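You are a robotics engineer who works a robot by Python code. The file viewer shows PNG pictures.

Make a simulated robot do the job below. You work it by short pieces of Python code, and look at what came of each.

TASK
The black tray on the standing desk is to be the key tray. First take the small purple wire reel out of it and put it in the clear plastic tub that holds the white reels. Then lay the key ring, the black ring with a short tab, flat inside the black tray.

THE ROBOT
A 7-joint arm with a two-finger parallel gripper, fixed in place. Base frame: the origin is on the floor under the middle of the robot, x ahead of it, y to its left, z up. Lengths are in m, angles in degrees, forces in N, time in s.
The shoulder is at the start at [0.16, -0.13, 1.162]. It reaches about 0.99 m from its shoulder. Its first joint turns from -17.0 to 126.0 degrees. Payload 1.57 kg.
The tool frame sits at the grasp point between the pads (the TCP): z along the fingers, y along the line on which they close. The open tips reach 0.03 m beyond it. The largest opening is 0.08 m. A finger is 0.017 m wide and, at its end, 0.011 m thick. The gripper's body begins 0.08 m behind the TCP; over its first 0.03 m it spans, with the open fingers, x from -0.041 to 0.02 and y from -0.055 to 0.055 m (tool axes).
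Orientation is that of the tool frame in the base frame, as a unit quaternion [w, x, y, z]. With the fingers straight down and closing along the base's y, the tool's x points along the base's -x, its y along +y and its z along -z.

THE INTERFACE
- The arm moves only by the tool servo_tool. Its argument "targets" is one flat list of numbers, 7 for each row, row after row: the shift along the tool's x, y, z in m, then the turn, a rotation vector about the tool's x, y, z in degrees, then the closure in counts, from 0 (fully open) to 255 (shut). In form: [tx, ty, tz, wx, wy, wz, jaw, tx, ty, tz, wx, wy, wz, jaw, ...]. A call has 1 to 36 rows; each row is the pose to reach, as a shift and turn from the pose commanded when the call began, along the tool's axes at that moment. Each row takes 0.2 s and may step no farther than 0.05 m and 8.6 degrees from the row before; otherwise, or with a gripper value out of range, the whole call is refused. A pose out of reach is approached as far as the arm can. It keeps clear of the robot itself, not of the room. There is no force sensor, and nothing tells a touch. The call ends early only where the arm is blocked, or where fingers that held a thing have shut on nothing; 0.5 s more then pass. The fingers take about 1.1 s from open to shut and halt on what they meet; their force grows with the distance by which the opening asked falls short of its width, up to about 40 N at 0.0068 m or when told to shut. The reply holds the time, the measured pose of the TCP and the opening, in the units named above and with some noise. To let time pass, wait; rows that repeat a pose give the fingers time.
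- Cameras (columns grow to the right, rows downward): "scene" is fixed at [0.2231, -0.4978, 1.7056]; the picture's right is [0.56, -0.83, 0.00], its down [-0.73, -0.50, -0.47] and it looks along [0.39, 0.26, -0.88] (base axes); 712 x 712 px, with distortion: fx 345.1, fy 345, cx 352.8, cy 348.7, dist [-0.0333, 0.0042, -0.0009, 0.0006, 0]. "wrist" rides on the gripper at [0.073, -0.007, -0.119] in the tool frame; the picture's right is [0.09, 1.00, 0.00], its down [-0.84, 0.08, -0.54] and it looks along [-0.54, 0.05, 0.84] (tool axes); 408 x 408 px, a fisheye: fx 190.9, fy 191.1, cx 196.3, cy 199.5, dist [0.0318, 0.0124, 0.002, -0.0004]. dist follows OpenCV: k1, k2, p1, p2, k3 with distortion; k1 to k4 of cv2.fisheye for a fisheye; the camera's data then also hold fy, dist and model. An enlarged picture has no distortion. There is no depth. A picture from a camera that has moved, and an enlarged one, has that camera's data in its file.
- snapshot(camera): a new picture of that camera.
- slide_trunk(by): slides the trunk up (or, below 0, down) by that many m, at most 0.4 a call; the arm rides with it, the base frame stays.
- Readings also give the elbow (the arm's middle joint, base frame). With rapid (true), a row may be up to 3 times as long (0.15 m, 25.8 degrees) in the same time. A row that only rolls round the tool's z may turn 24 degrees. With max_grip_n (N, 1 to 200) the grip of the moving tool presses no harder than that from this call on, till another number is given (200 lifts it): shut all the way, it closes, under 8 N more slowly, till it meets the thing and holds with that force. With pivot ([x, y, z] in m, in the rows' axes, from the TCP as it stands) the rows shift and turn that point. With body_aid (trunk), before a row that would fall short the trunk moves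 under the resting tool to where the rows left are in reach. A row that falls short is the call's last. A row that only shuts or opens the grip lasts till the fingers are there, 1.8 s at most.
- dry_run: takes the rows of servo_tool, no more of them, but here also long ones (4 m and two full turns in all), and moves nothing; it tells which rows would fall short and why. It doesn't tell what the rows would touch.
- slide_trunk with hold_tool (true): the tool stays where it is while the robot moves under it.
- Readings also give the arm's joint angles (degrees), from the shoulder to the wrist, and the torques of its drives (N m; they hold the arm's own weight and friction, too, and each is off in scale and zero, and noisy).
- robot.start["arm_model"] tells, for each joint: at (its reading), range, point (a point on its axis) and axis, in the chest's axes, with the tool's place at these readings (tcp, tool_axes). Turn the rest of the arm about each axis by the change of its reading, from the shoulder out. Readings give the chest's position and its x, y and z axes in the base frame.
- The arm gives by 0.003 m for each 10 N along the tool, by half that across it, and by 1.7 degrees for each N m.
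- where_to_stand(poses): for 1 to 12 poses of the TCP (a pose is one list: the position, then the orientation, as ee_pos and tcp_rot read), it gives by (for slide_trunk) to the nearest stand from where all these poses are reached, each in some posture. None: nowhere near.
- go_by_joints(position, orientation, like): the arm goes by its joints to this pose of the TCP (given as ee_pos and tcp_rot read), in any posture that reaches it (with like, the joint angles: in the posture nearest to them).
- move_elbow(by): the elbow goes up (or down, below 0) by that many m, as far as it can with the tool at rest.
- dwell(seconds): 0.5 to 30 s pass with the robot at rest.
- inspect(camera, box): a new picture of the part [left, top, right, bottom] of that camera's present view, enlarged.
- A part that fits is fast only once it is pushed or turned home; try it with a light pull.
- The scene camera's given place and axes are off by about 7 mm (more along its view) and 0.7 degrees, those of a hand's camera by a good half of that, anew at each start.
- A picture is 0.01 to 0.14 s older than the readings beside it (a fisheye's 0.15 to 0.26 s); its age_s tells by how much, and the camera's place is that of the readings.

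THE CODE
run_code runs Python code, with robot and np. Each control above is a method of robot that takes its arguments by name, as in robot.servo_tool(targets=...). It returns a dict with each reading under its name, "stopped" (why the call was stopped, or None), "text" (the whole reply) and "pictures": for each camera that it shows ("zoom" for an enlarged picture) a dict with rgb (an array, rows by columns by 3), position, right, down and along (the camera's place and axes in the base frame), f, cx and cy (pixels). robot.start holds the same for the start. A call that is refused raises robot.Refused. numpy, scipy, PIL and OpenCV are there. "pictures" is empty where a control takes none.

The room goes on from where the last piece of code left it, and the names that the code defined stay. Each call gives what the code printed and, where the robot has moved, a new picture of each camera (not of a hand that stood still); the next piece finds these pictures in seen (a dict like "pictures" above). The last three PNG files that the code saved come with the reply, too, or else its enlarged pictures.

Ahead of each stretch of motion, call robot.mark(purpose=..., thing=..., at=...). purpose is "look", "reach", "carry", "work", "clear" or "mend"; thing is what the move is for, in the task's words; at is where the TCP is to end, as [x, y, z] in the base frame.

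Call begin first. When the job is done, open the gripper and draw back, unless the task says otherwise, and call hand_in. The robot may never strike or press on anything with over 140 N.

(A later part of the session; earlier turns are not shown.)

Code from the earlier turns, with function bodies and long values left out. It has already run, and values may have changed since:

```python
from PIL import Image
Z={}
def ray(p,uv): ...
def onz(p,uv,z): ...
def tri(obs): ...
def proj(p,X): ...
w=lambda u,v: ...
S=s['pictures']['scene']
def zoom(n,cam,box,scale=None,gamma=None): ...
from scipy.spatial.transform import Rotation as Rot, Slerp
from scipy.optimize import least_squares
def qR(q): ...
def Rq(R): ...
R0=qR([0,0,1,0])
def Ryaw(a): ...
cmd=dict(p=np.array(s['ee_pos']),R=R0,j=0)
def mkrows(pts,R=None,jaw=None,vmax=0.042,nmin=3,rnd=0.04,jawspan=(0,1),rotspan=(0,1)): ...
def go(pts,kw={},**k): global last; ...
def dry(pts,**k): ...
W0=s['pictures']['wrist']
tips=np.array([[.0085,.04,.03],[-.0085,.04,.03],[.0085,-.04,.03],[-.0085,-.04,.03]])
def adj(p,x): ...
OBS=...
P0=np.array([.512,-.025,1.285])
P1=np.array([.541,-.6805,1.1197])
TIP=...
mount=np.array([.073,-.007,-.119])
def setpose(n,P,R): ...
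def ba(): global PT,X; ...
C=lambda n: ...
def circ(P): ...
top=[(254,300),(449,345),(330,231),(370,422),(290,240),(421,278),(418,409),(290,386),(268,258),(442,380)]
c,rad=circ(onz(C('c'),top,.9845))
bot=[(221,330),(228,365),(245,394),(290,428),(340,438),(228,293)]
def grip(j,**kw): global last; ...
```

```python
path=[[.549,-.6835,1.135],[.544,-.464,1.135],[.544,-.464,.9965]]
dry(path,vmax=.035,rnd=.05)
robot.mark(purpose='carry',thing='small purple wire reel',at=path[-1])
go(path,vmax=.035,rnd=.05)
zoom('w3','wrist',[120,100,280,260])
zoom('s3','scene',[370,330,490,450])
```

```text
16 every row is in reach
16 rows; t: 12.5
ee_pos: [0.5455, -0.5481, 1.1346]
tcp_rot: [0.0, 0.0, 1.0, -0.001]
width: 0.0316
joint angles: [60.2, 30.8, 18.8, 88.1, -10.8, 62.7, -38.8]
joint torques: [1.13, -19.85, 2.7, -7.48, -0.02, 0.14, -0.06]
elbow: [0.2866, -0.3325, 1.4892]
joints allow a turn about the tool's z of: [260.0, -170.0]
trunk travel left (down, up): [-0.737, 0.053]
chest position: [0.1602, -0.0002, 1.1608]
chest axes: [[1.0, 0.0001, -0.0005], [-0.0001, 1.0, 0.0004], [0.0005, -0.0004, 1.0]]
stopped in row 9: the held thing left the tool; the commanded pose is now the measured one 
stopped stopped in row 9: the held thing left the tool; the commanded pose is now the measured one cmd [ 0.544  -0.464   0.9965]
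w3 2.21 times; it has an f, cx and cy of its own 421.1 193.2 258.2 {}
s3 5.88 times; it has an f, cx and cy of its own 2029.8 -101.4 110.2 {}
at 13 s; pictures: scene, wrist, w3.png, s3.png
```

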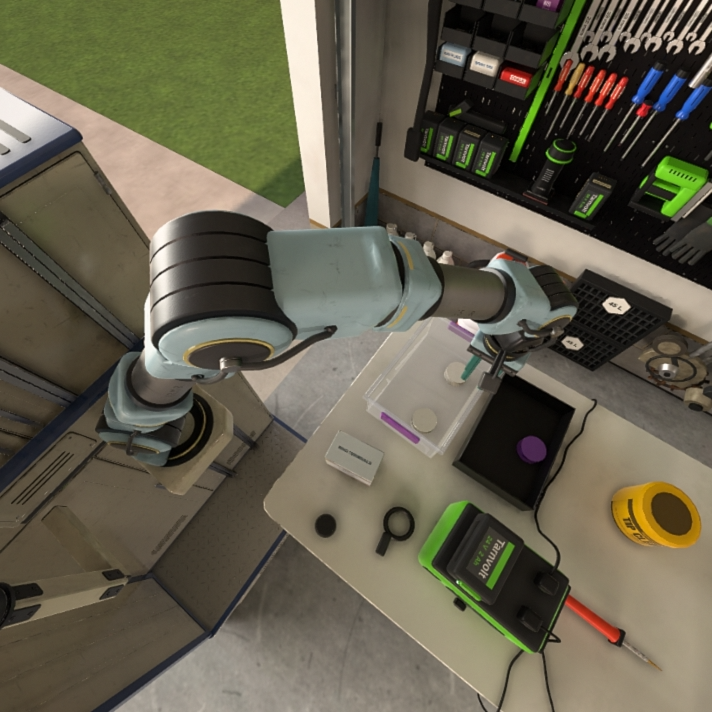

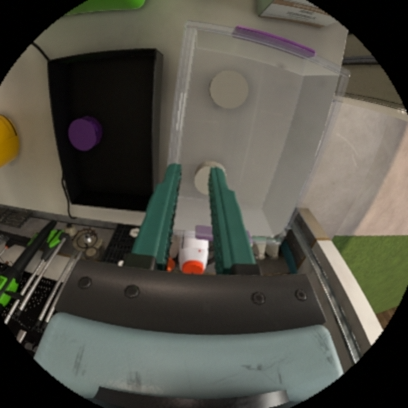

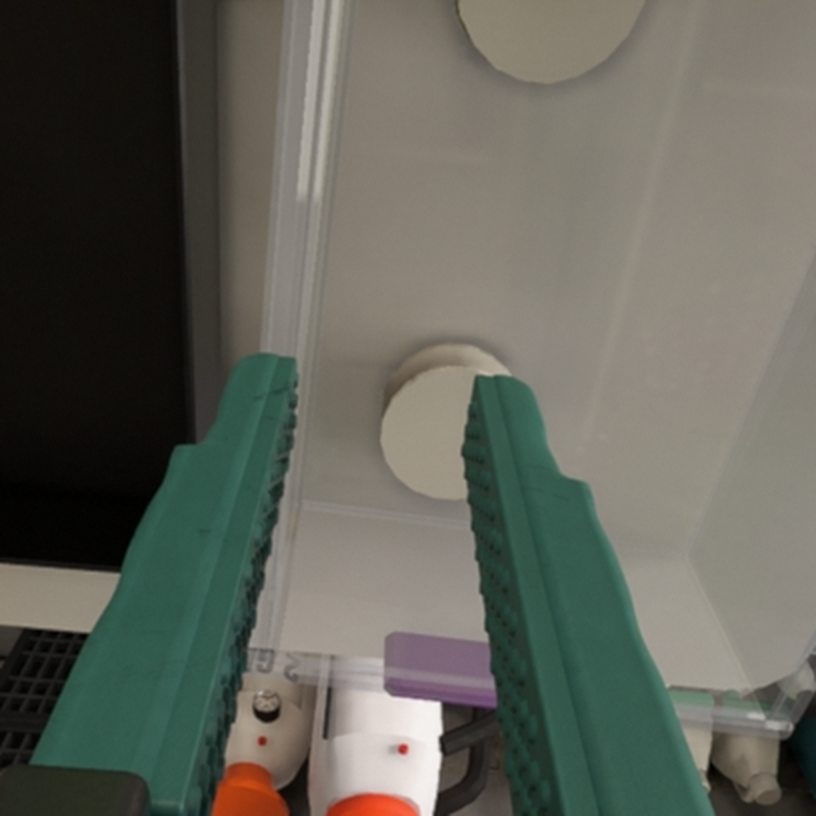

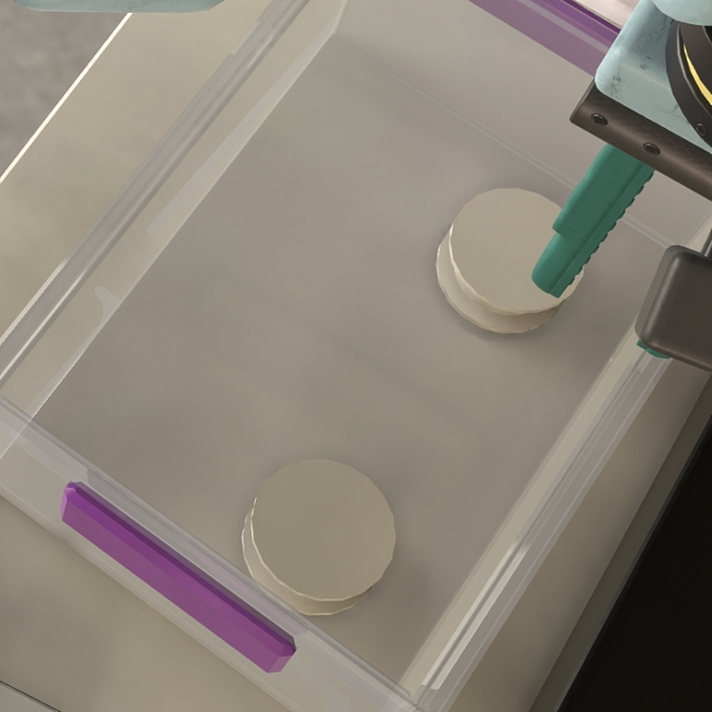

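```python
cmd['p']=np.array(last['ee_pos'])
zoom('w4','wrist',[50,100,120,170],gamma=.6)
zoom('s4','scene',[500,420,560,480],gamma=.6)
zoom('w4b','wrist',[30,30,200,230],gamma=.6)
print(Z['w4']['position']-R0.apply(mount))
```

```text
w4 3.50 times; it has an f, cx and cy of its own 669.1 690.9 493.4 {}
s4 11.43 times; it has an f, cx and cy of its own 3945.2 -1695.3 -819.5 {}
w4b 0.91 times; it has an f, cx and cy of its own 173.4 371.6 371.6 {}
[ 0.5454 -0.5461  1.1375]
at 14 s; pictures: w4.png, s4.png, w4b.png
```

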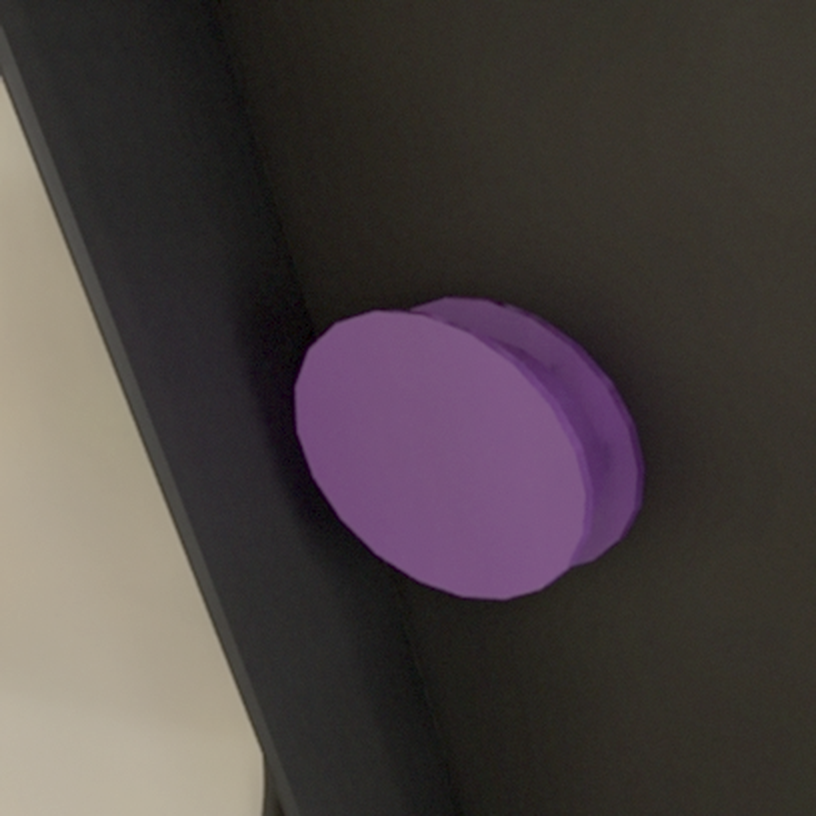

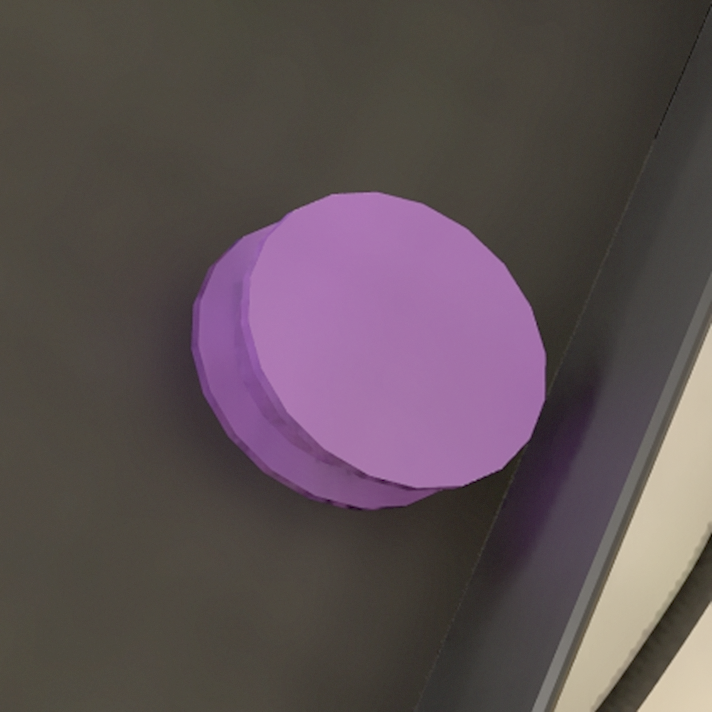

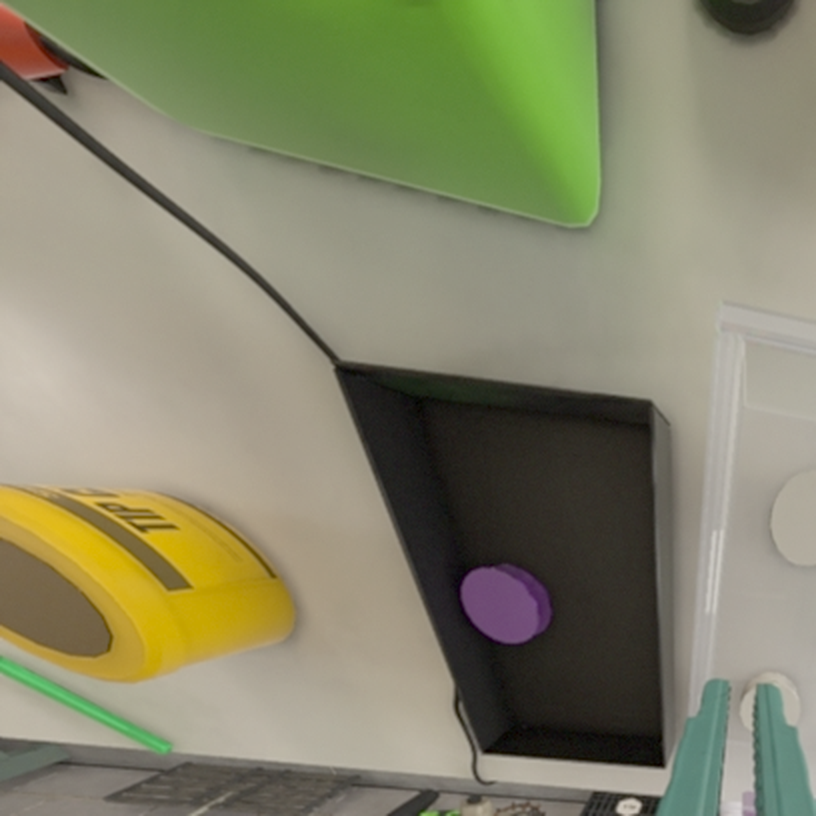

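```python
def edge(n,thr=None):
    im=Z[n]['rgb'].astype(float);g=im[...,2]-im[...,1]
    return g
P2=np.array([.549,-.6835,.9957]);print(Z['w2']['position']-R0.apply(mount))
setpose('w2',P2,R0)
P4=np.array([.5455,-.547,1.1355])
for n in('w3','w4','w4b'):setpose(n,P4,R0)
top2=[w(235,440),w(531,440),w(382,307),w(385,576),w(280,533),w(487,535),w(270,350),w(495,355)]
top4=[(249,310),(547,375),(365,192),(445,488),(285,216),(503,263),(518,455),(290,420),(465,229),(370,476)]
top4w=[w(294,405),w(587,505),w(385,310),w(495,600),w(335,322),w(548,583),w(512,365),w(350,527)]
for z in(.982,.984,.986,.988):
    print(z,[np.round(np.r_[circ(onz(C(n),t,z))],4) for n,t in(('c',top),('w2',top2),('s4',top4),('w4',top4w))])
bot2=[w(385,262),w(330,272),w(440,277),w(285,303),w(490,314)]
bot4=[(192,340),(203,390),(232,437),(282,482),(372,510),(325,503)]
c2=circ(onz(C('w2'),top2,.9845));c4=circ(onz(C('s4'),top4,.9845));print(c2,c4)
for z in(.958,.960,.962,.964,.966):
    print(z,np.linalg.norm(onz(C('w2'),bot2,z)[:,:2]-c2[0],axis=1),np.linalg.norm(onz(C('s4'),bot4,z)[:,:2]-c4[0],axis=1))
print(onz(C('s4'),[(655,140),(420,700)],.961),onz(C('s4'),[(712,293),(531,712)],1.005))
t=np.array([[.0082,.0258,.0296],[.0082,-.0258,.0296]]);T=P2+R0.apply(t)
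print(proj(C('s2'),T),proj(C('w2'),T)*2+.5)
print(onz(C('w4b'),[w(335,362),w(655,400),w(665,767),w(482,753)],1.005))
```

```text
[ 0.5479 -0.6831  0.9973]
0.982 [array([ 0.5499, -0.6842,  0.0259]), array([ 0.5501, -0.6829,  0.026 ]), array([ 0.5484, -0.7272,  0.0261]), array([ 0.5483, -0.7279,  0.0262])]
0.984 [array([ 0.5489, -0.6837,  0.0258]), array([ 0.549 , -0.6829,  0.0256]), array([ 0.5475, -0.7266,  0.0261]), array([ 0.5477, -0.7266,  0.026 ])]
0.986 [array([ 0.548 , -0.6832,  0.0258]), array([ 0.5479, -0.683 ,  0.0252]), array([ 0.5466, -0.7259,  0.026 ]), array([ 0.5472, -0.7253,  0.0258])]
0.988 [array([ 0.5471, -0.6827,  0.0257]), array([ 0.5468, -0.6831,  0.0248]), array([ 0.5457, -0.7253,  0.0259]), array([ 0.5467, -0.724 ,  0.0256])]
(array([ 0.5487, -0.683 ]), np.float64(0.025493234827079433)) (array([ 0.5473, -0.7264]), np.float64(0.026041546595458764))
0.958 [0.025  0.0252 0.0246 0.0253 0.0252] [0.0247 0.0245 0.0242 0.0245 0.0255 0.025 ]
0.96 [0.0256 0.0257 0.0251 0.0256 0.0254] [0.0255 0.0255 0.0252 0.0253 0.0257 0.0256]
0.962 [0.0262 0.0262 0.0256 0.0259 0.0257] [0.0264 0.0265 0.0262 0.0261 0.026  0.0262]
0.964 [0.0267 0.0267 0.0261 0.0262 0.026 ] [0.0273 0.0275 0.0272 0.0269 0.0264 0.0268]
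0.966 [0.0273 0.0272 0.0266 0.0265 0.0263] [0.0281 0.0285 0.0282 0.0278 0.0267 0.0274]
[[ 0.6211 -0.7602  0.961 ]
 [ 0.5002 -0.7606  0.961 ]] [[ 0.5769 -0.7624  1.005 ]
 [ 0.4923 -0.7612  1.005 ]]
[[223.7891 348.6429]
 [399.4684 456.9437]] [[522.7419 380.4331]
 [244.38   354.4789]]
[[ 0.4304 -0.7618  1.005 ]
 [ 0.4292 -0.604   1.005 ]
 [ 0.6664 -0.6054  1.005 ]
 [ 0.667  -0.7628  1.005 ]]
at 14 s; pictures: none, as the robot has not moved
```

```python
cmd['p']=np.array([.5455,-.5475,1.135])
path=[[.5477,-.7267,1.10],[.5477,-.7267,1.01]]
k=dict(R=Ryaw(-90),jaw=0,jawspan=(0,.02),rotspan=(0,.72),vmax=.03,rnd=.04)
dry(path,**k)
robot.mark(purpose='mend',thing='small purple wire reel',at=[.5477,-.7267,.9905])
go(path,**k)
zoom('w5','wrist',[120,100,280,260],gamma=.7)
zoom('s5','scene',[490,405,580,495],gamma=.7)
print(Z['w5']['position']-cmd['R'].apply(mount))
```

```text
19 every row is in reach
19 rows; t: 18.3
ee_pos: [0.548, -0.7275, 1.009]
tcp_rot: [0.001, 0.708, 0.706, 0.0]
width: 0.08
joint angles: [55.7, 59.2, -3.0, 53.1, 2.8, 67.5, 31.8]
joint torques: [0.42, -27.13, 0.42, -8.4, -0.08, 0.09, -0.01]
elbow: [0.3639, -0.4314, 1.3354]
joints allow a turn about the tool's z of: [160.0, -220.0]
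trunk travel left (down, up): [-0.737, 0.053]
chest position: [0.1603, -0.0005, 1.1608]
chest axes: [[1.0, 0.0, -0.0005], [0.0, 1.0, 0.0006], [0.0005, -0.0006, 1.0]] 
stopped None cmd [ 0.5477 -0.7267  1.01  ]
w5 2.21 times; it has an f, cx and cy of its own 421.1 193.2 258.2 {}
s5 7.60 times; it has an f, cx and cy of its own 2624.0 -1049.4 -428.3 {}
[ 0.5483 -0.726   1.0107]
at 18 s; pictures: scene, wrist, w5.png, s5.png
```

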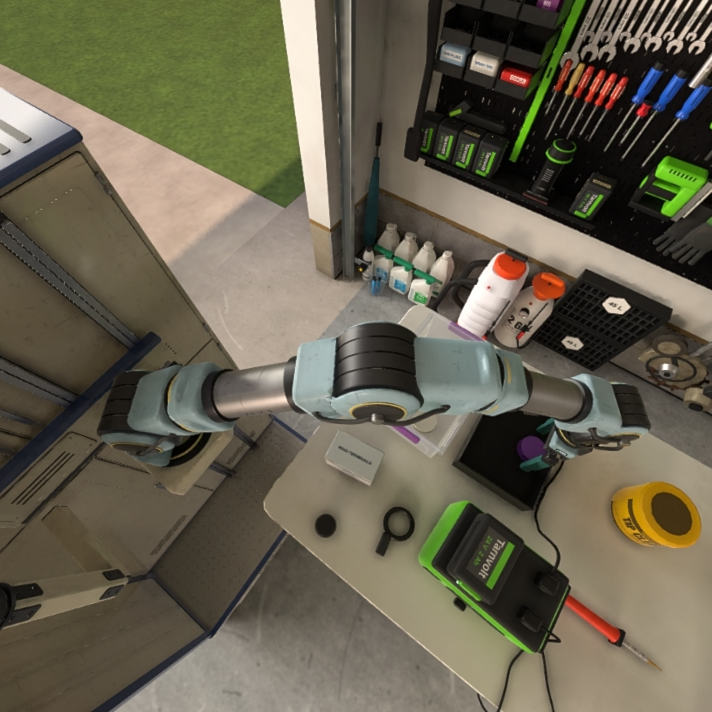

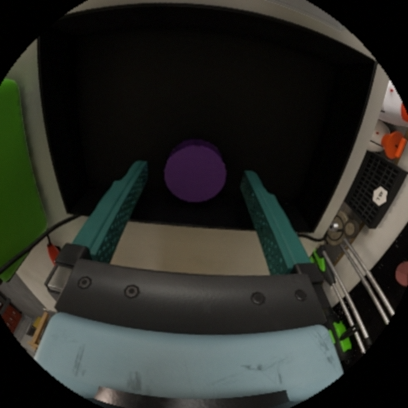

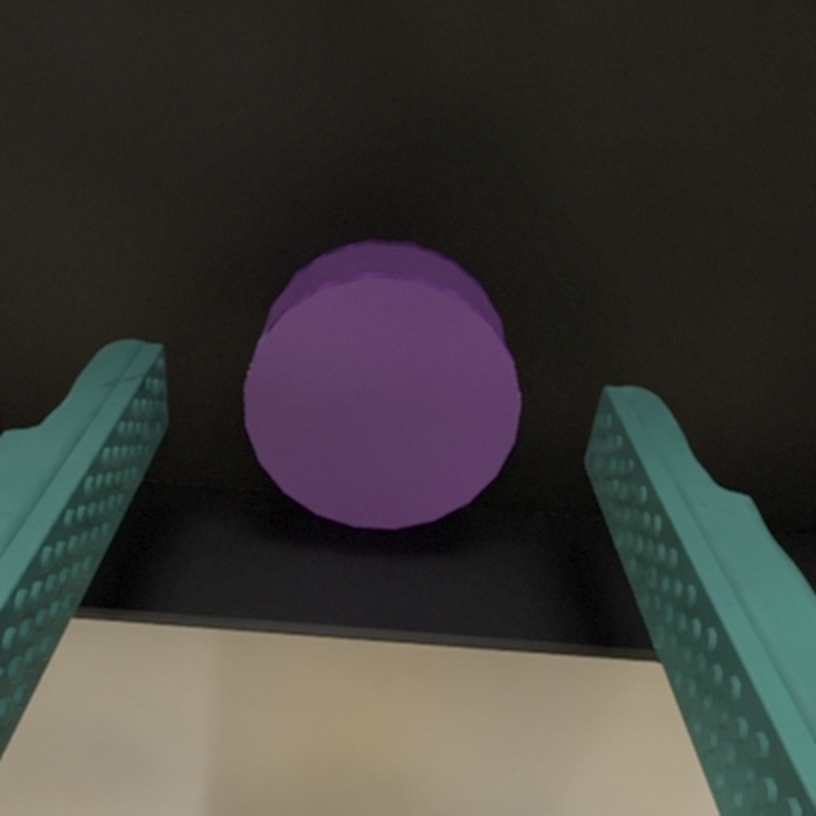

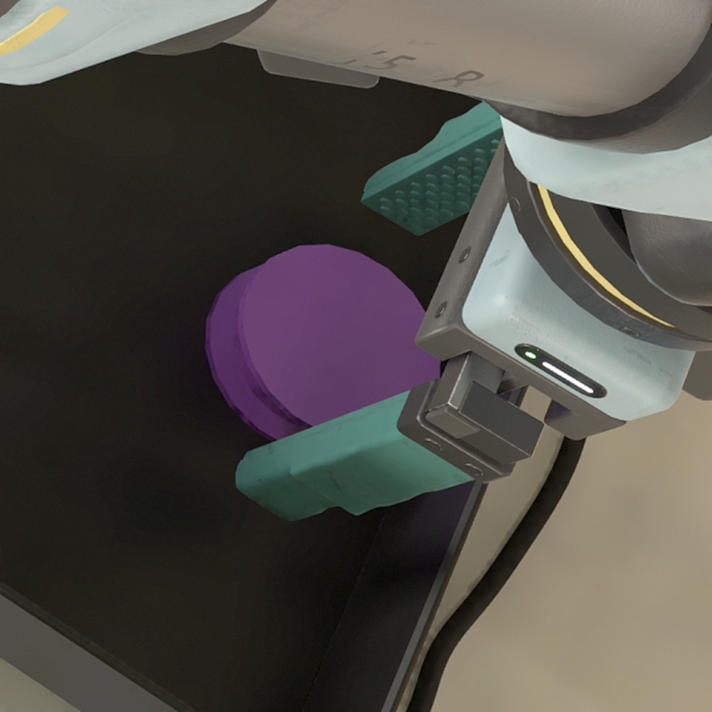

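```python
P5=np.array([.5479,-.7267,1.0098]);setpose('w5',P5,cmd['R'])
top5=[w(244,400),w(521,400),w(383,277),w(385,530),w(282,492),w(482,489),w(275,323),w(490,325)]
for z in(.982,.984,.986):print(z,circ(onz(C('w5'),top5,z)))
def cen(n,t,z):
    c,_=circ(onz(C(n),t,z));return (n,tuple(proj(C(n),[*c,z])[0]))
OBS['purple']=[cen('c',top,.984),OBS['purple'][1],cen('w2',top2,.984)]
OBS['purple2']=[cen('s4',top4,.984),cen('w4',top4w,.984),cen('w5',top5,.984)]
TIP+=[('s5',P5,cmd['R'],0,(361,200)),('s5',P5,cmd['R'],1,(417,235))]
ba()
zt=PT['purple2'][2]
print([np.round(np.r_[circ(onz(C(n),t,zt))],4) for n,t in(('c',top),('w2',top2),('s4',top4),('w4',top4w),('w5',top5))])
for z in(.958,.960,.962):
    print(z,np.linalg.norm(onz(C('w5'),[w(385,239),w(318,258),w(455,263)],z)[:,:2]-PT['purple2'][:2],axis=1),np.linalg.norm(onz(C('s4'),bot4,z)[:,:2]-PT['purple2'][:2],axis=1))
    print(onz(C('w5'),[w(200,487),w(560,514)],z)[:,1],onz(C('s4'),[(655,140),(420,700)],z)[:,1])
```

```text
0.982 (array([ 0.5476, -0.7281]), np.float64(0.026101703426367705))
0.984 (array([ 0.5475, -0.7271]), np.float64(0.02573826729262796))
0.986 (array([ 0.5474, -0.7261]), np.float64(0.025374831158867392))
wr1 a [ 0.4723 -0.51    0.9819] [-0.1  0.1]
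wr1 w [ 0.4723 -0.51    0.9819] [-0.1  0.2]
wr2 a [ 0.6111 -0.5167  0.9834] [-0.2  0.7]
wr2 w [ 0.6111 -0.5167  0.9834] [0.  0.4]
wr2 w1 [ 0.6111 -0.5167  0.9834] [0.  0.5]
b1 b [ 0.2834 -0.3888  1.0268] [ 0.3 -0.2]
b1 w [ 0.2834 -0.3888  1.0268] [ 0.4 -0.6]
b2 b [ 0.2975 -0.487   1.0258] [-0.2  0.1]
b2 w [ 0.2975 -0.487   1.0258] [-0.2  0.5]
b3 b [ 0.3559 -0.4773  1.027 ] [-0.2  0.1]
b3 w [ 0.3559 -0.4773  1.027 ] [-0.2  0.4]
b1b b [ 0.2825 -0.3876  0.9608] [-0.1  0.1]
b1b w [ 0.2825 -0.3876  0.9608] [-0.2  0.2]
tubrim1 a [ 0.4192 -0.3841  1.0496] [-0.5  0.4]
tubrim1 w [ 0.4192 -0.3841  1.0496] [-0.4  1.3]
tubrim2 a [ 0.41   -0.5687  1.051 ] [ 0.3 -0.3]
tubrim2 w [ 0.41   -0.5687  1.051 ] [ 0.2 -0.7]
tubb1 a [ 0.4248 -0.3945  0.9578] [-0.2  0.2]
tubb1 w [ 0.4248 -0.3945  0.9578] [-0.2  0.5]
tubb2 a [ 0.4164 -0.561   0.9594] [-0.  -0.1]
tubb2 w1 [ 0.4164 -0.561   0.9594] [-0. -0.]
t_fm a [ 0.6687 -0.7635  1.0045] [ 0.2 -0.9]
t_fm w [ 0.6687 -0.7635  1.0045] [-0.1 -0.4]
t_fm w1 [ 0.6687 -0.7635  1.0045] [-0.1 -0.7]
t_fp a [ 0.6659 -0.6048  1.0084] [ 0.3 -0.3]
t_fp w1 [ 0.6659 -0.6048  1.0084] [ 0.2 -0.4]
t_np s1 [ 0.4301 -0.6042  1.0053] [0.1 0.8]
t_np w1 [ 0.4301 -0.6042  1.0053] [0.5 0.6]
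t_nm s1 [ 0.4302 -0.7635  1.006 ] [-0.6 -0.3]
t_nm w1 [ 0.4302 -0.7635  1.006 ] [-0.9  0. ]
purple c [ 0.5474 -0.6832  0.987 ] [-0.1  0. ]
purple w1 [ 0.5474 -0.6832  0.987 ] [ 0.8 -0.2]
purple w2 [ 0.5474 -0.6832  0.987 ] [-0.3  0.1]
purple2 s4 [ 0.5475 -0.727   0.984 ] [ 0.1 -0.1]
purple2 w4 [ 0.5475 -0.727   0.984 ] [-0.1 -0.1]
purple2 w5 [ 0.5475 -0.727   0.984 ] [ 0.1 -0.2]
tip f0 0 [-0.6 -0.2]
tip f0 1 [ 0.3 -0.1]
tip f0 2 [0.6 0.2]
tip s1 0 [ 0.2 -0.3]
tip s1 2 [0.2 0.8]
tip s1 3 [-0.8 -0.9]
tip wf0 0 [0.1 0.2]
tip wf0 1 [-0.2  0. ]
tip wf0 2 [0.7 0. ]
tip wf0 3 [-0.1 -0.4]
tip s5 0 [0.1 0.3]
tip s5 1 [ 0.7 -0.2]
[-0.0056 -0.0007  0.0018 -0.0063  0.0067  0.0094  0.0015  0.0016  0.0043
 -0.0027 -0.0018 -0.007  -0.0003  0.0011 -0.0003]
[array([ 0.5489, -0.684 ,  0.0259]), array([ 0.549 , -0.683 ,  0.0257]), array([ 0.5474, -0.727 ,  0.0261]), array([ 0.5475, -0.727 ,  0.0261]), array([ 0.5475, -0.7271,  0.0258])]
0.958 [0.0253 0.0251 0.0251] [0.025  0.0249 0.0246 0.0248 0.0257 0.0253]
[-0.7624 -0.7618] [-0.7619 -0.7621]
0.96 [0.0258 0.0255 0.0255] [0.0259 0.0259 0.0256 0.0256 0.0259 0.0259]
[-0.7612 -0.7606] [-0.7612 -0.7614]
0.962 [0.0263 0.0259 0.0259] [0.0268 0.0269 0.0266 0.0265 0.0262 0.0265]
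[-0.7599 -0.7593] [-0.7605 -0.7607]
at 18 s; pictures: none, as the robot has not moved
```

```python
robot.mark(purpose='mend',thing='small purple wire reel',at=[.5475,-.727,.990])
go([[.5475,-.727,.990]],vmax=.008,jaw=40)
if last['stopped'] is None: grip(255,max_grip_n=8)
zoom('w6','wrist',[120,100,280,260],gamma=.7)
zoom('s6','scene',[490,405,580,495],gamma=.7)
print(Z['w6']['position']-cmd['R'].apply(mount))
```

```text
4 rows; t: 19.4
ee_pos: [0.5495, -0.728, 0.9897]
tcp_rot: [0.0, 0.709, 0.706, 0.0]
width: 0.0666
joint angles: [55.7, 60.5, -3.0, 53.6, 2.9, 65.8, 31.8]
joint torques: [0.55, -27.25, 0.59, -7.69, -0.11, 0.09, 0.02]
elbow: [0.3652, -0.4376, 1.3299]
joints allow a turn about the tool's z of: [160.0, -220.0]
trunk travel left (down, up): [-0.737, 0.053]
chest position: [0.1603, -0.0005, 1.1608]
chest axes: [[1.0, 0.0, -0.0005], [0.0, 1.0, 0.0006], [0.0005, -0.0006, 1.0]] 
stopped None cmd [ 0.5475 -0.727   0.99  ]
t: 21.1
ee_pos: [0.5469, -0.7279, 0.9912]
tcp_rot: [0.003, 0.708, 0.706, -0.001]
width: 0.0496
joint angles: [55.7, 60.3, -3.1, 54.1, 2.9, 65.3, 31.7]
joint torques: [0.06, -26.59, 0.67, -7.93, -0.1, 0.06, -0.03]
elbow: [0.3668, -0.4332, 1.3293]
joints allow a turn about the tool's z of: [160.0, -220.0]
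trunk travel left (down, up): [-0.737, 0.053]
chest position: [0.1603, -0.0005, 1.1608]
chest axes: [[1.0, 0.0, -0.0005], [0.0, 1.0, 0.0006], [0.0005, -0.0006, 1.0]] None
w6 2.21 times; it has an f, cx and cy of its own 421.1 193.2 258.2 {}
s6 7.60 times; it has an f, cx and cy of its own 2624.0 -1049.4 -428.3 {}
[ 0.5474 -0.7256  0.9935]
at 21 s; pictures: scene, wrist, w6.png, s6.png
```

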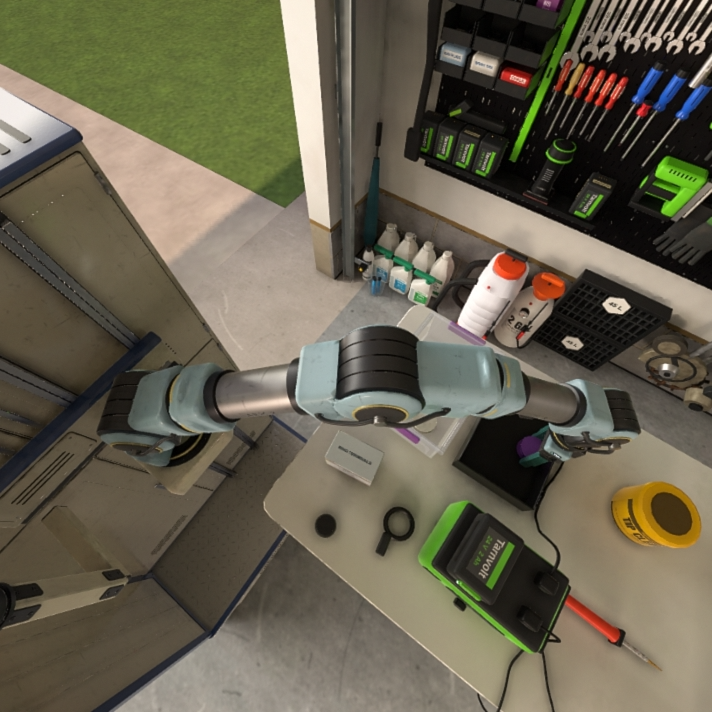

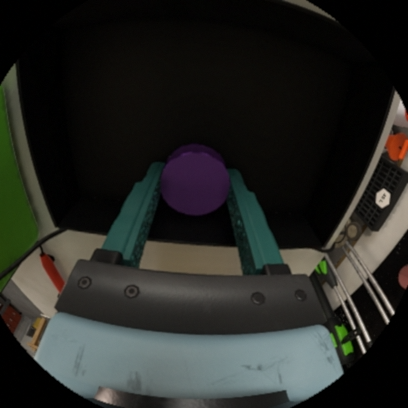

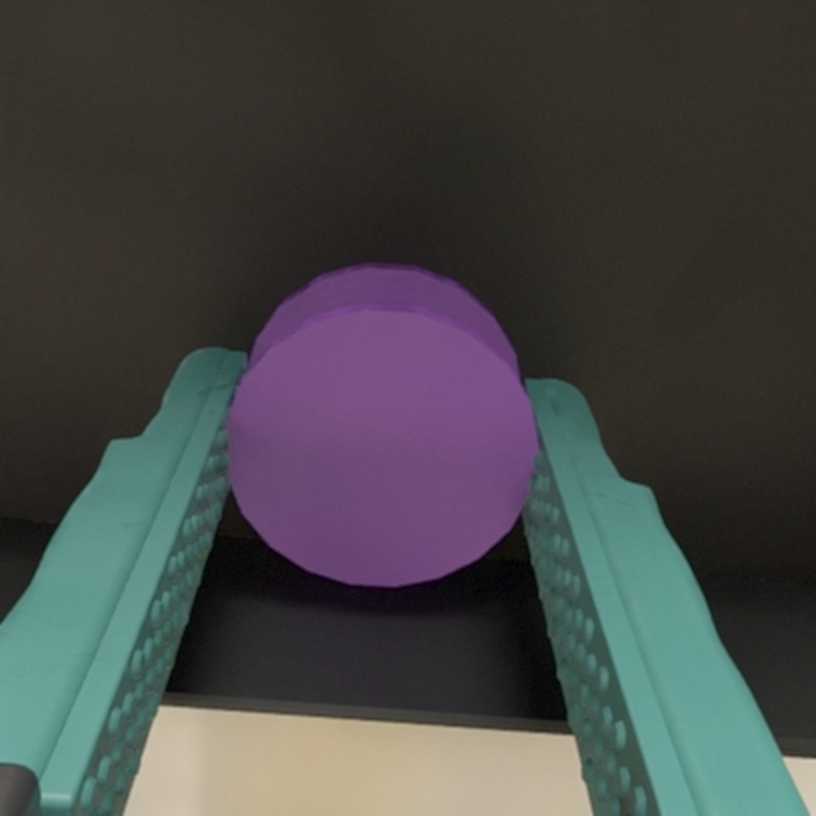

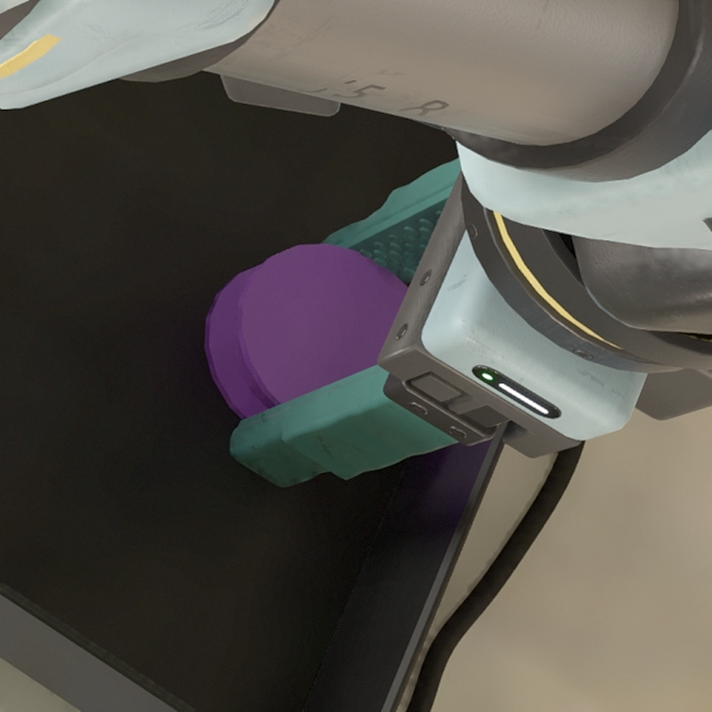

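```python
robot.mark(purpose='carry',thing='small purple wire reel',at=[.545,-.462,.991])
go([[.5475,-.722,1.03]],vmax=.015)
zoom('w7','wrist',[120,100,280,260],gamma=.7)
zoom('s7','scene',[490,405,580,495],gamma=.7)
```

```text
5 rows; t: 22.5
ee_pos: [0.548, -0.7237, 1.0311]
tcp_rot: [0.003, 0.708, 0.706, -0.001]
width: 0.0496
joint angles: [55.4, 57.0, -3.2, 54.3, 2.9, 68.4, 32.0]
joint torques: [0.44, -26.09, 0.54, -8.66, -0.11, 0.25, 0.04]
elbow: [0.362, -0.4265, 1.3489]
joints allow a turn about the tool's z of: [160.0, -220.0]
trunk travel left (down, up): [-0.737, 0.053]
chest position: [0.1603, -0.0005, 1.1608]
chest axes: [[1.0, 0.0, -0.0005], [0.0, 1.0, 0.0006], [0.0005, -0.0006, 1.0]] 
stopped None cmd [ 0.5475 -0.722   1.03  ]
w7 2.21 times; it has an f, cx and cy of its own 421.1 193.2 258.2 {}
s7 7.60 times; it has an f, cx and cy of its own 2624.0 -1049.4 -428.3 {}
at 22 s; pictures: scene, wrist, w7.png, s7.png
```

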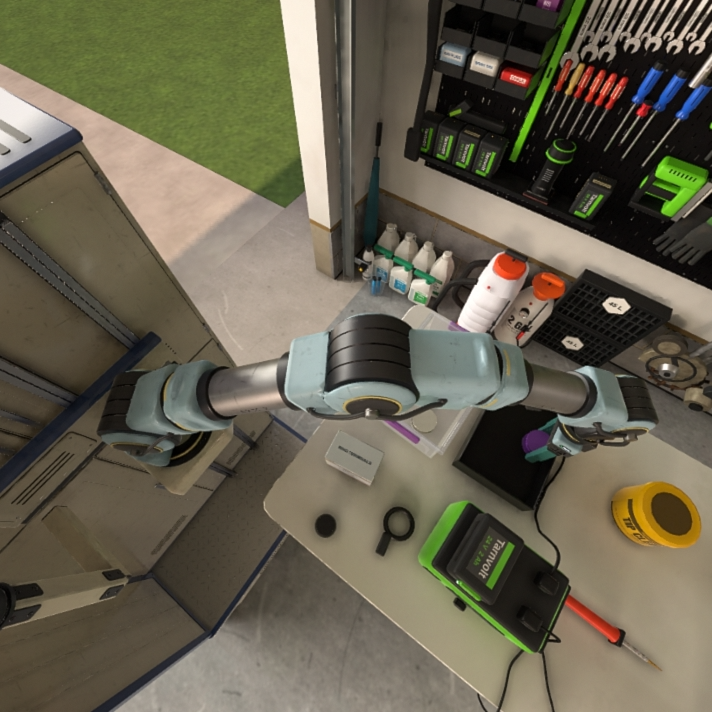

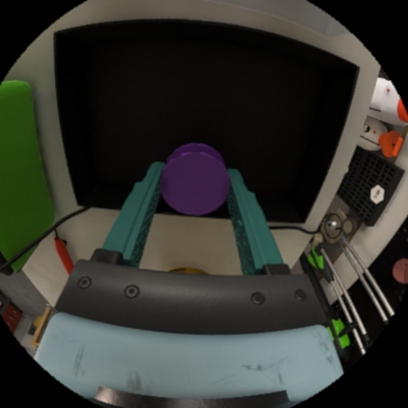

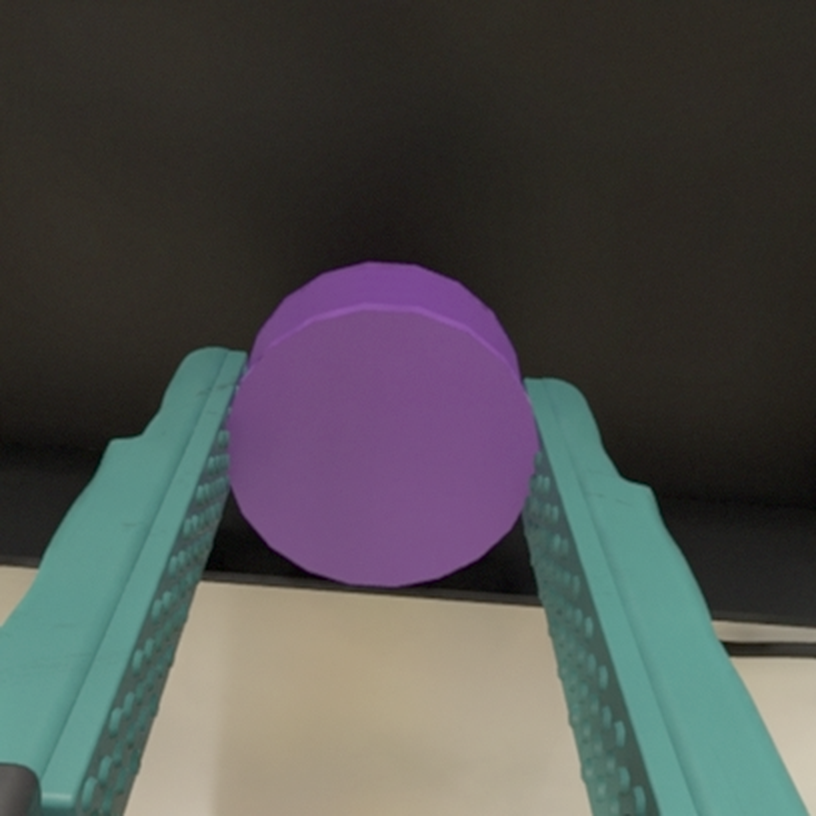

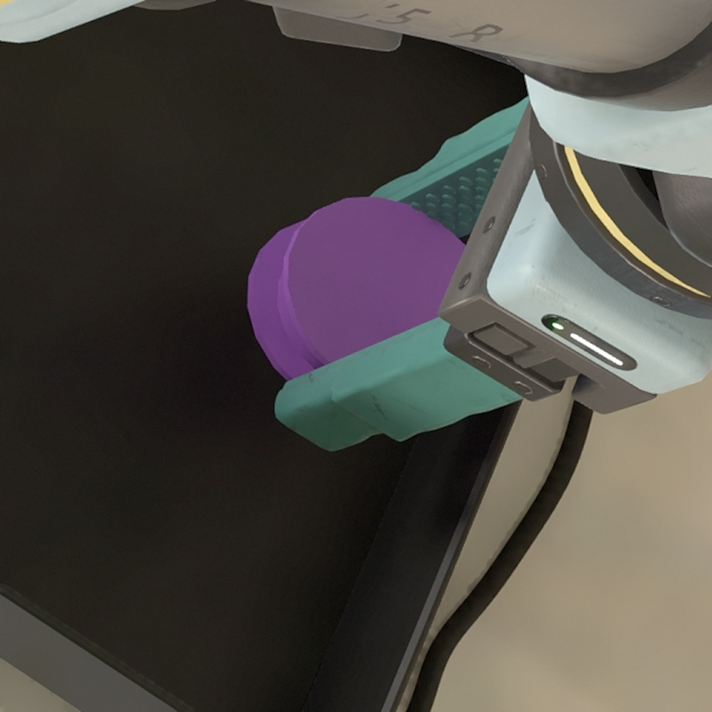

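```python
path=[[.5475,-.695,1.122],[.545,-.458,1.122],[.545,-.458,.992]]
dry(path,vmax=.028,rnd=.05)
robot.mark(purpose='carry',thing='small purple wire reel',at=path[-1])
go(path,vmax=.028,rnd=.05)
zoom('w8','wrist',[120,100,280,260])
zoom('s8','scene',[370,330,490,450])
```

```text
18 every row is in reach
18 rows; t: 26.5
ee_pos: [0.5459, -0.4598, 0.9914]
tcp_rot: [0.0, 0.708, 0.706, 0.0]
width: 0.0496
joint angles: [39.4, 33.9, -1.3, 108.2, 1.2, 38.0, 48.8]
joint torques: [-0.04, -19.16, 0.82, -6.3, -0.09, 0.07, 0.07]
elbow: [0.3594, -0.2911, 1.4771]
joints allow a turn about the tool's z of: [170.0, -270.0]
trunk travel left (down, up): [-0.737, 0.053]
chest position: [0.1603, -0.0001, 1.1605]
chest axes: [[1.0, 0.0, -0.0005], [0.0, 1.0, 0.0003], [0.0005, -0.0003, 1.0]] 
stopped None cmd [ 0.545 -0.458  0.992]
w8 2.21 times; it has an f, cx and cy of its own 421.1 193.2 258.2 {}
s8 5.88 times; it has an f, cx and cy of its own 2029.8 -101.4 110.2 {}
at 26 s; pictures: scene, wrist, w8.png, s8.png
```

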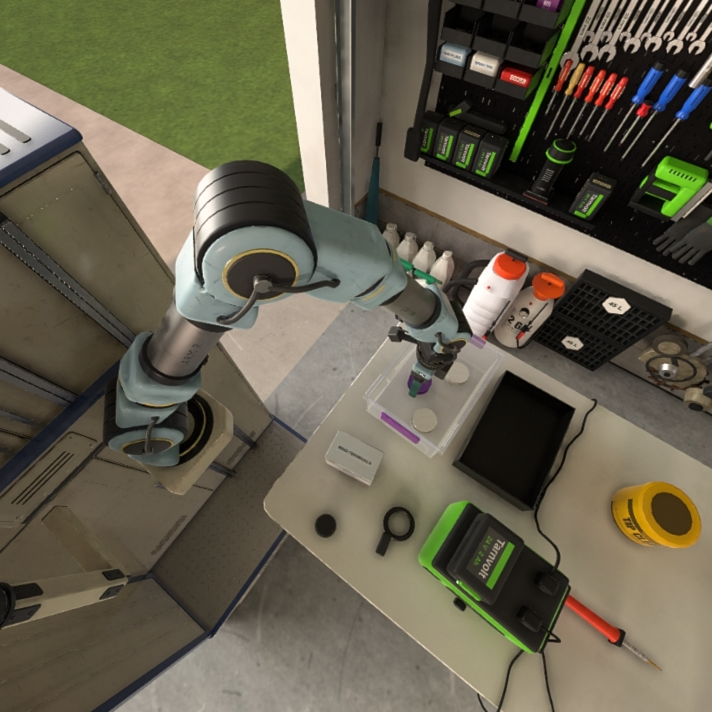

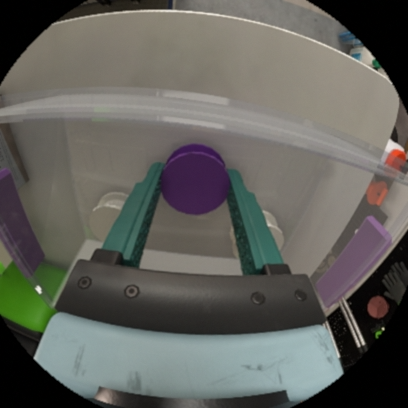

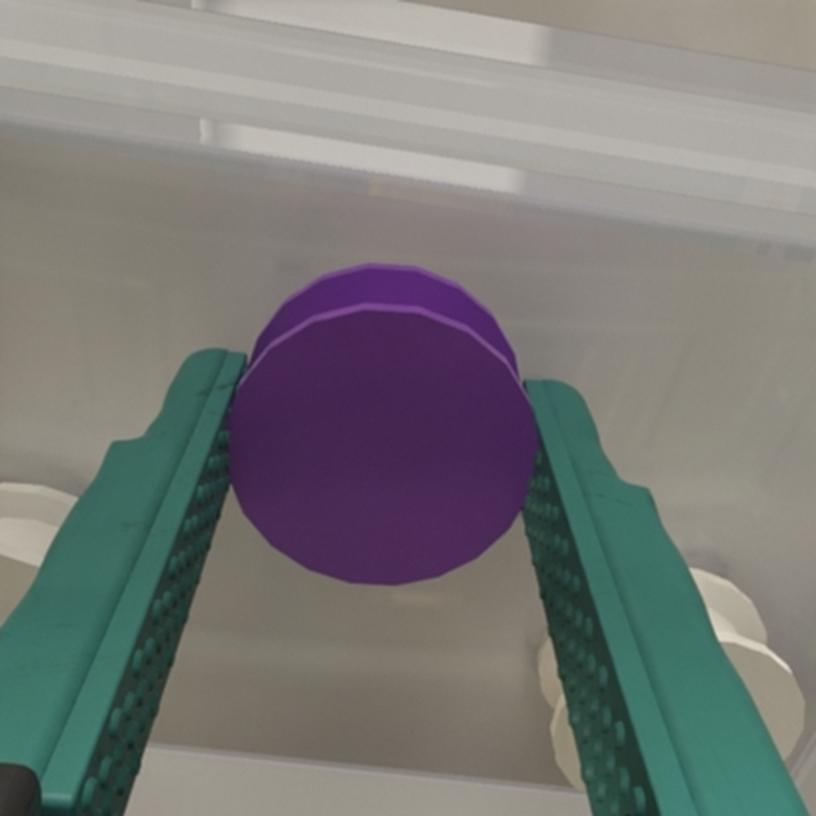

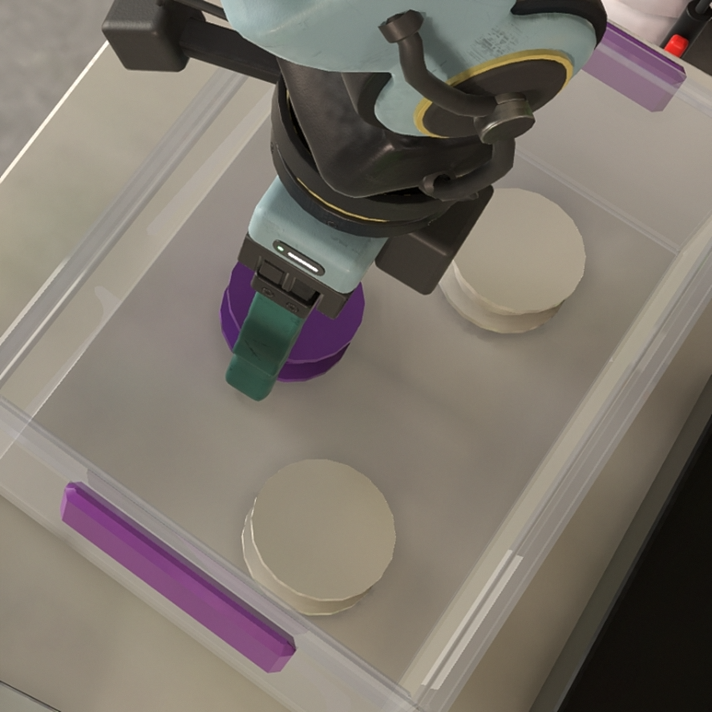

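```python
tab=onz(C('ring0'),[(128,612),(222,670),(228,373),(318,428)],.964);print(tab)
path=[[.545,-.458,1.13],[.30,-.542,1.13],[.228,-.565,1.06]]
k=dict(R=Ryaw(8),jaw=125,jawspan=(.35,.9),rotspan=(.27,.97),vmax=.04,rnd=.05)
rows,_=mkrows(path,**k);d=robot.dry_run(targets=rows)['text'];print(len(rows)//7,d)
if 'every row' in d:
    robot.mark(purpose='clear',thing='small purple wire reel',at=[.545,-.458,.992])
    grip(30)
    robot.mark(purpose='reach',thing='key ring',at=path[-1])
    go(path,**k)
    zoom('w9','wrist',[130,100,270,240],gamma=.7)
    zoom('s9','scene',[350,490,450,590],gamma=.7)
    print(Z['w9']['position']-cmd['R'].apply(mount))
```

```text
[[ 0.2048 -0.5601  0.964 ]
 [ 0.2067 -0.5769  0.964 ]
 [ 0.2428 -0.5551  0.964 ]
 [ 0.2445 -0.5716  0.964 ]]
21 every row is in reach
t: 27.6
ee_pos: [0.5454, -0.4597, 0.9918]
tcp_rot: [0.004, 0.708, 0.706, -0.002]
width: 0.0705
joint angles: [39.3, 33.6, -1.4, 108.6, 1.0, 37.4, 48.9]
joint torques: [0.66, -18.77, 0.68, -6.14, -0.12, 0.15, 0.03]
elbow: [0.36, -0.2933, 1.4763]
joints allow a turn about the tool's z of: [170.0, -270.0]
trunk travel left (down, up): [-0.737, 0.053]
chest position: [0.1603, -0.0001, 1.1605]
chest axes: [[1.0, 0.0, -0.0005], [0.0, 1.0, 0.0002], [0.0005, -0.0002, 1.0]] None
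21 rows; t: 32.2
ee_pos: [0.2278, -0.5661, 1.0589]
tcp_rot: [0.002, -0.068, 0.998, -0.001]
width: 0.0407
joint angles: [84.0, 20.1, 3.2, 118.6, -1.3, 41.1, -87.8]
joint torques: [-0.18, -14.41, 0.82, -5.86, -0.23, 0.05, 0.03]
elbow: [0.1829, -0.3031, 1.5267]
joints allow a turn about the tool's z of: [320.0, -110.0]
trunk travel left (down, up): [-0.737, 0.053]
chest position: [0.16, -0.0002, 1.1606]
chest axes: [[1.0, 0.0, -0.0002], [0.0, 1.0, 0.0003], [0.0002, -0.0003, 1.0]] 
stopped None cmd [ 0.228 -0.565  1.06 ]
w9 2.56 times; it has an f, cx and cy of its own 488.1 192.1 294.4 {}
s9 6.85 times; it has an f, cx and cy of its own 2362.4 27.2 -974.3 {}
[ 0.2262 -0.5639  1.0594]
at 32 s; pictures: scene, wrist, w9.png, s9.png
```

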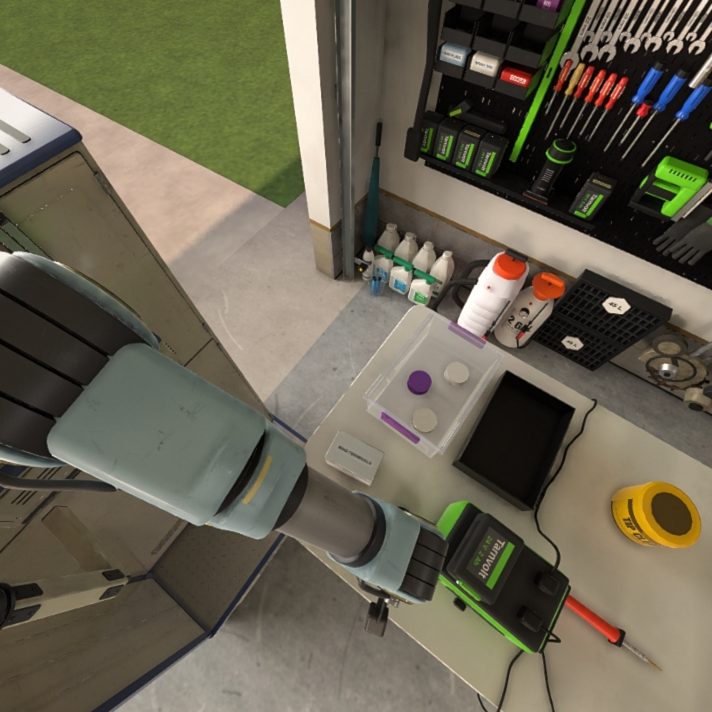

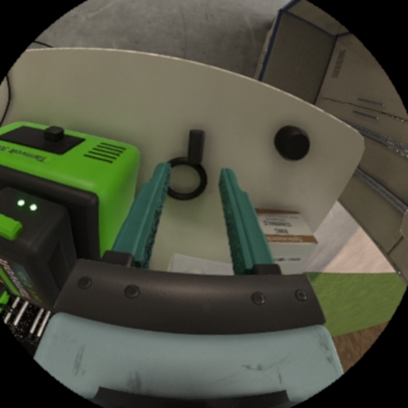

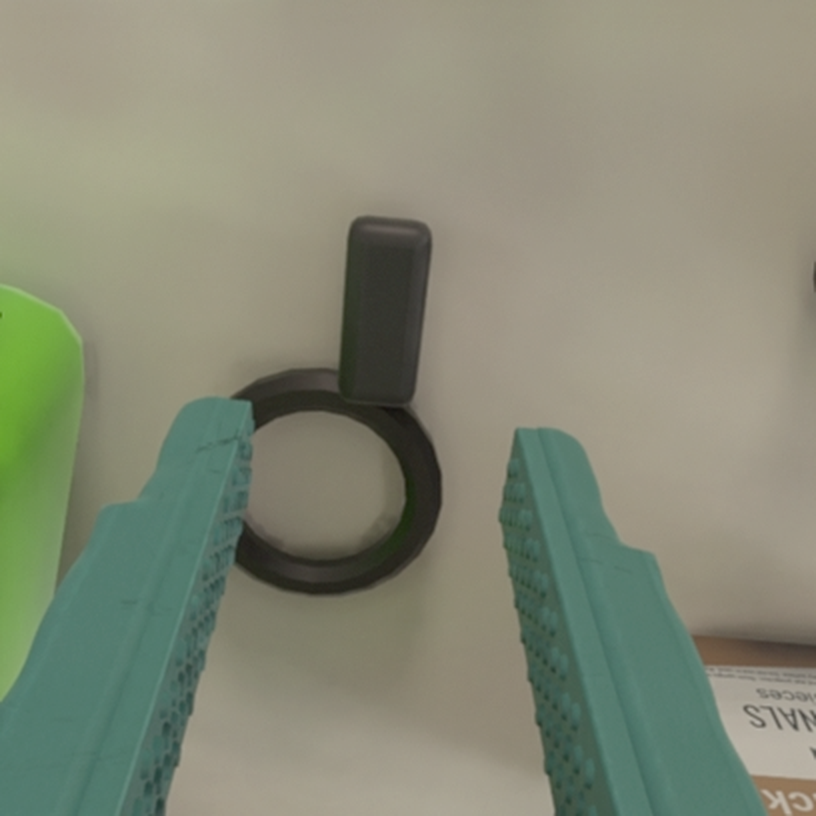

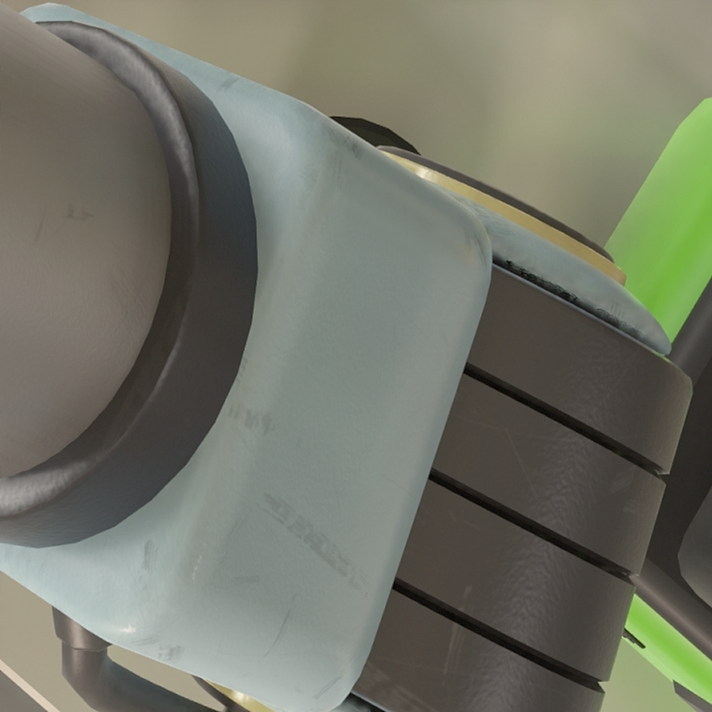

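```python
P9=np.array([.2275,-.565,1.0595]);setpose('w9',P9,cmd['R'])
Z['W9']=seen['wrist'];setpose('W9',P9,cmd['R'])
ro=[w(442,485),w(325,595),w(315,368),w(250,385),w(412,558),w(425,425),w(245,571)]
rs=[(218,270),(583,290),(400,78),(410,488),(540,453),(518,130),(275,128)]
for z in(.958,.962,.966,.970):
    print(z,np.r_[circ(onz(C('w9'),ro,z))],np.r_[circ(onz(C('ring0'),rs,z))])
    print(onz(C('w9'),[w(433,220),w(349,214),w(414,407),w(337,402)],z)[:,:2].round(4).tolist())
print(onz(C('w9'),[w(700,635),w(810,643)],.959),PT['b2'])
print(onz(C('w9'),[w(84,350),w(68,500)],.96))
zoom('w9b','wrist',[10,110,160,280],gamma=.6)
im=Z['b']['rgb'];Image.fromarray((255*(im/255.)**.6).astype(np.uint8)).save('bb.png')
```

```text
0.958 [ 0.2738 -0.5722  0.0314] [ 0.2713 -0.5726  0.0312]
[[0.2046, -0.5607], [0.2076, -0.5784], [0.2468, -0.5542], [0.2499, -0.5722]]
0.962 [ 0.2717 -0.5724  0.0309] [ 0.271  -0.5723  0.031 ]
[[0.2038, -0.5611], [0.2067, -0.5785], [0.2452, -0.5546], [0.2482, -0.5724]]
0.966 [ 0.2696 -0.5725  0.0303] [ 0.2707 -0.5719  0.0309]
[[0.203, -0.5614], [0.2058, -0.5785], [0.2436, -0.5551], [0.2466, -0.5725]]
0.97 [ 0.2675 -0.5727  0.0297] [ 0.2704 -0.5715  0.0307]
[[0.2021, -0.5618], [0.2049, -0.5785], [0.242, -0.5556], [0.2449, -0.5726]]
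[[ 0.2923 -0.4621  0.959 ]
 [ 0.2877 -0.4318  0.959 ]] [ 0.2975 -0.487   1.0258]
[[ 0.2503 -0.6311  0.96  ]
 [ 0.2904 -0.6324  0.96  ]]
w9b 1.57 times; it has an f, cx and cy of its own 300.0 458.5 216.5 {}
at 32 s; pictures: w9b.png, bb.png
```

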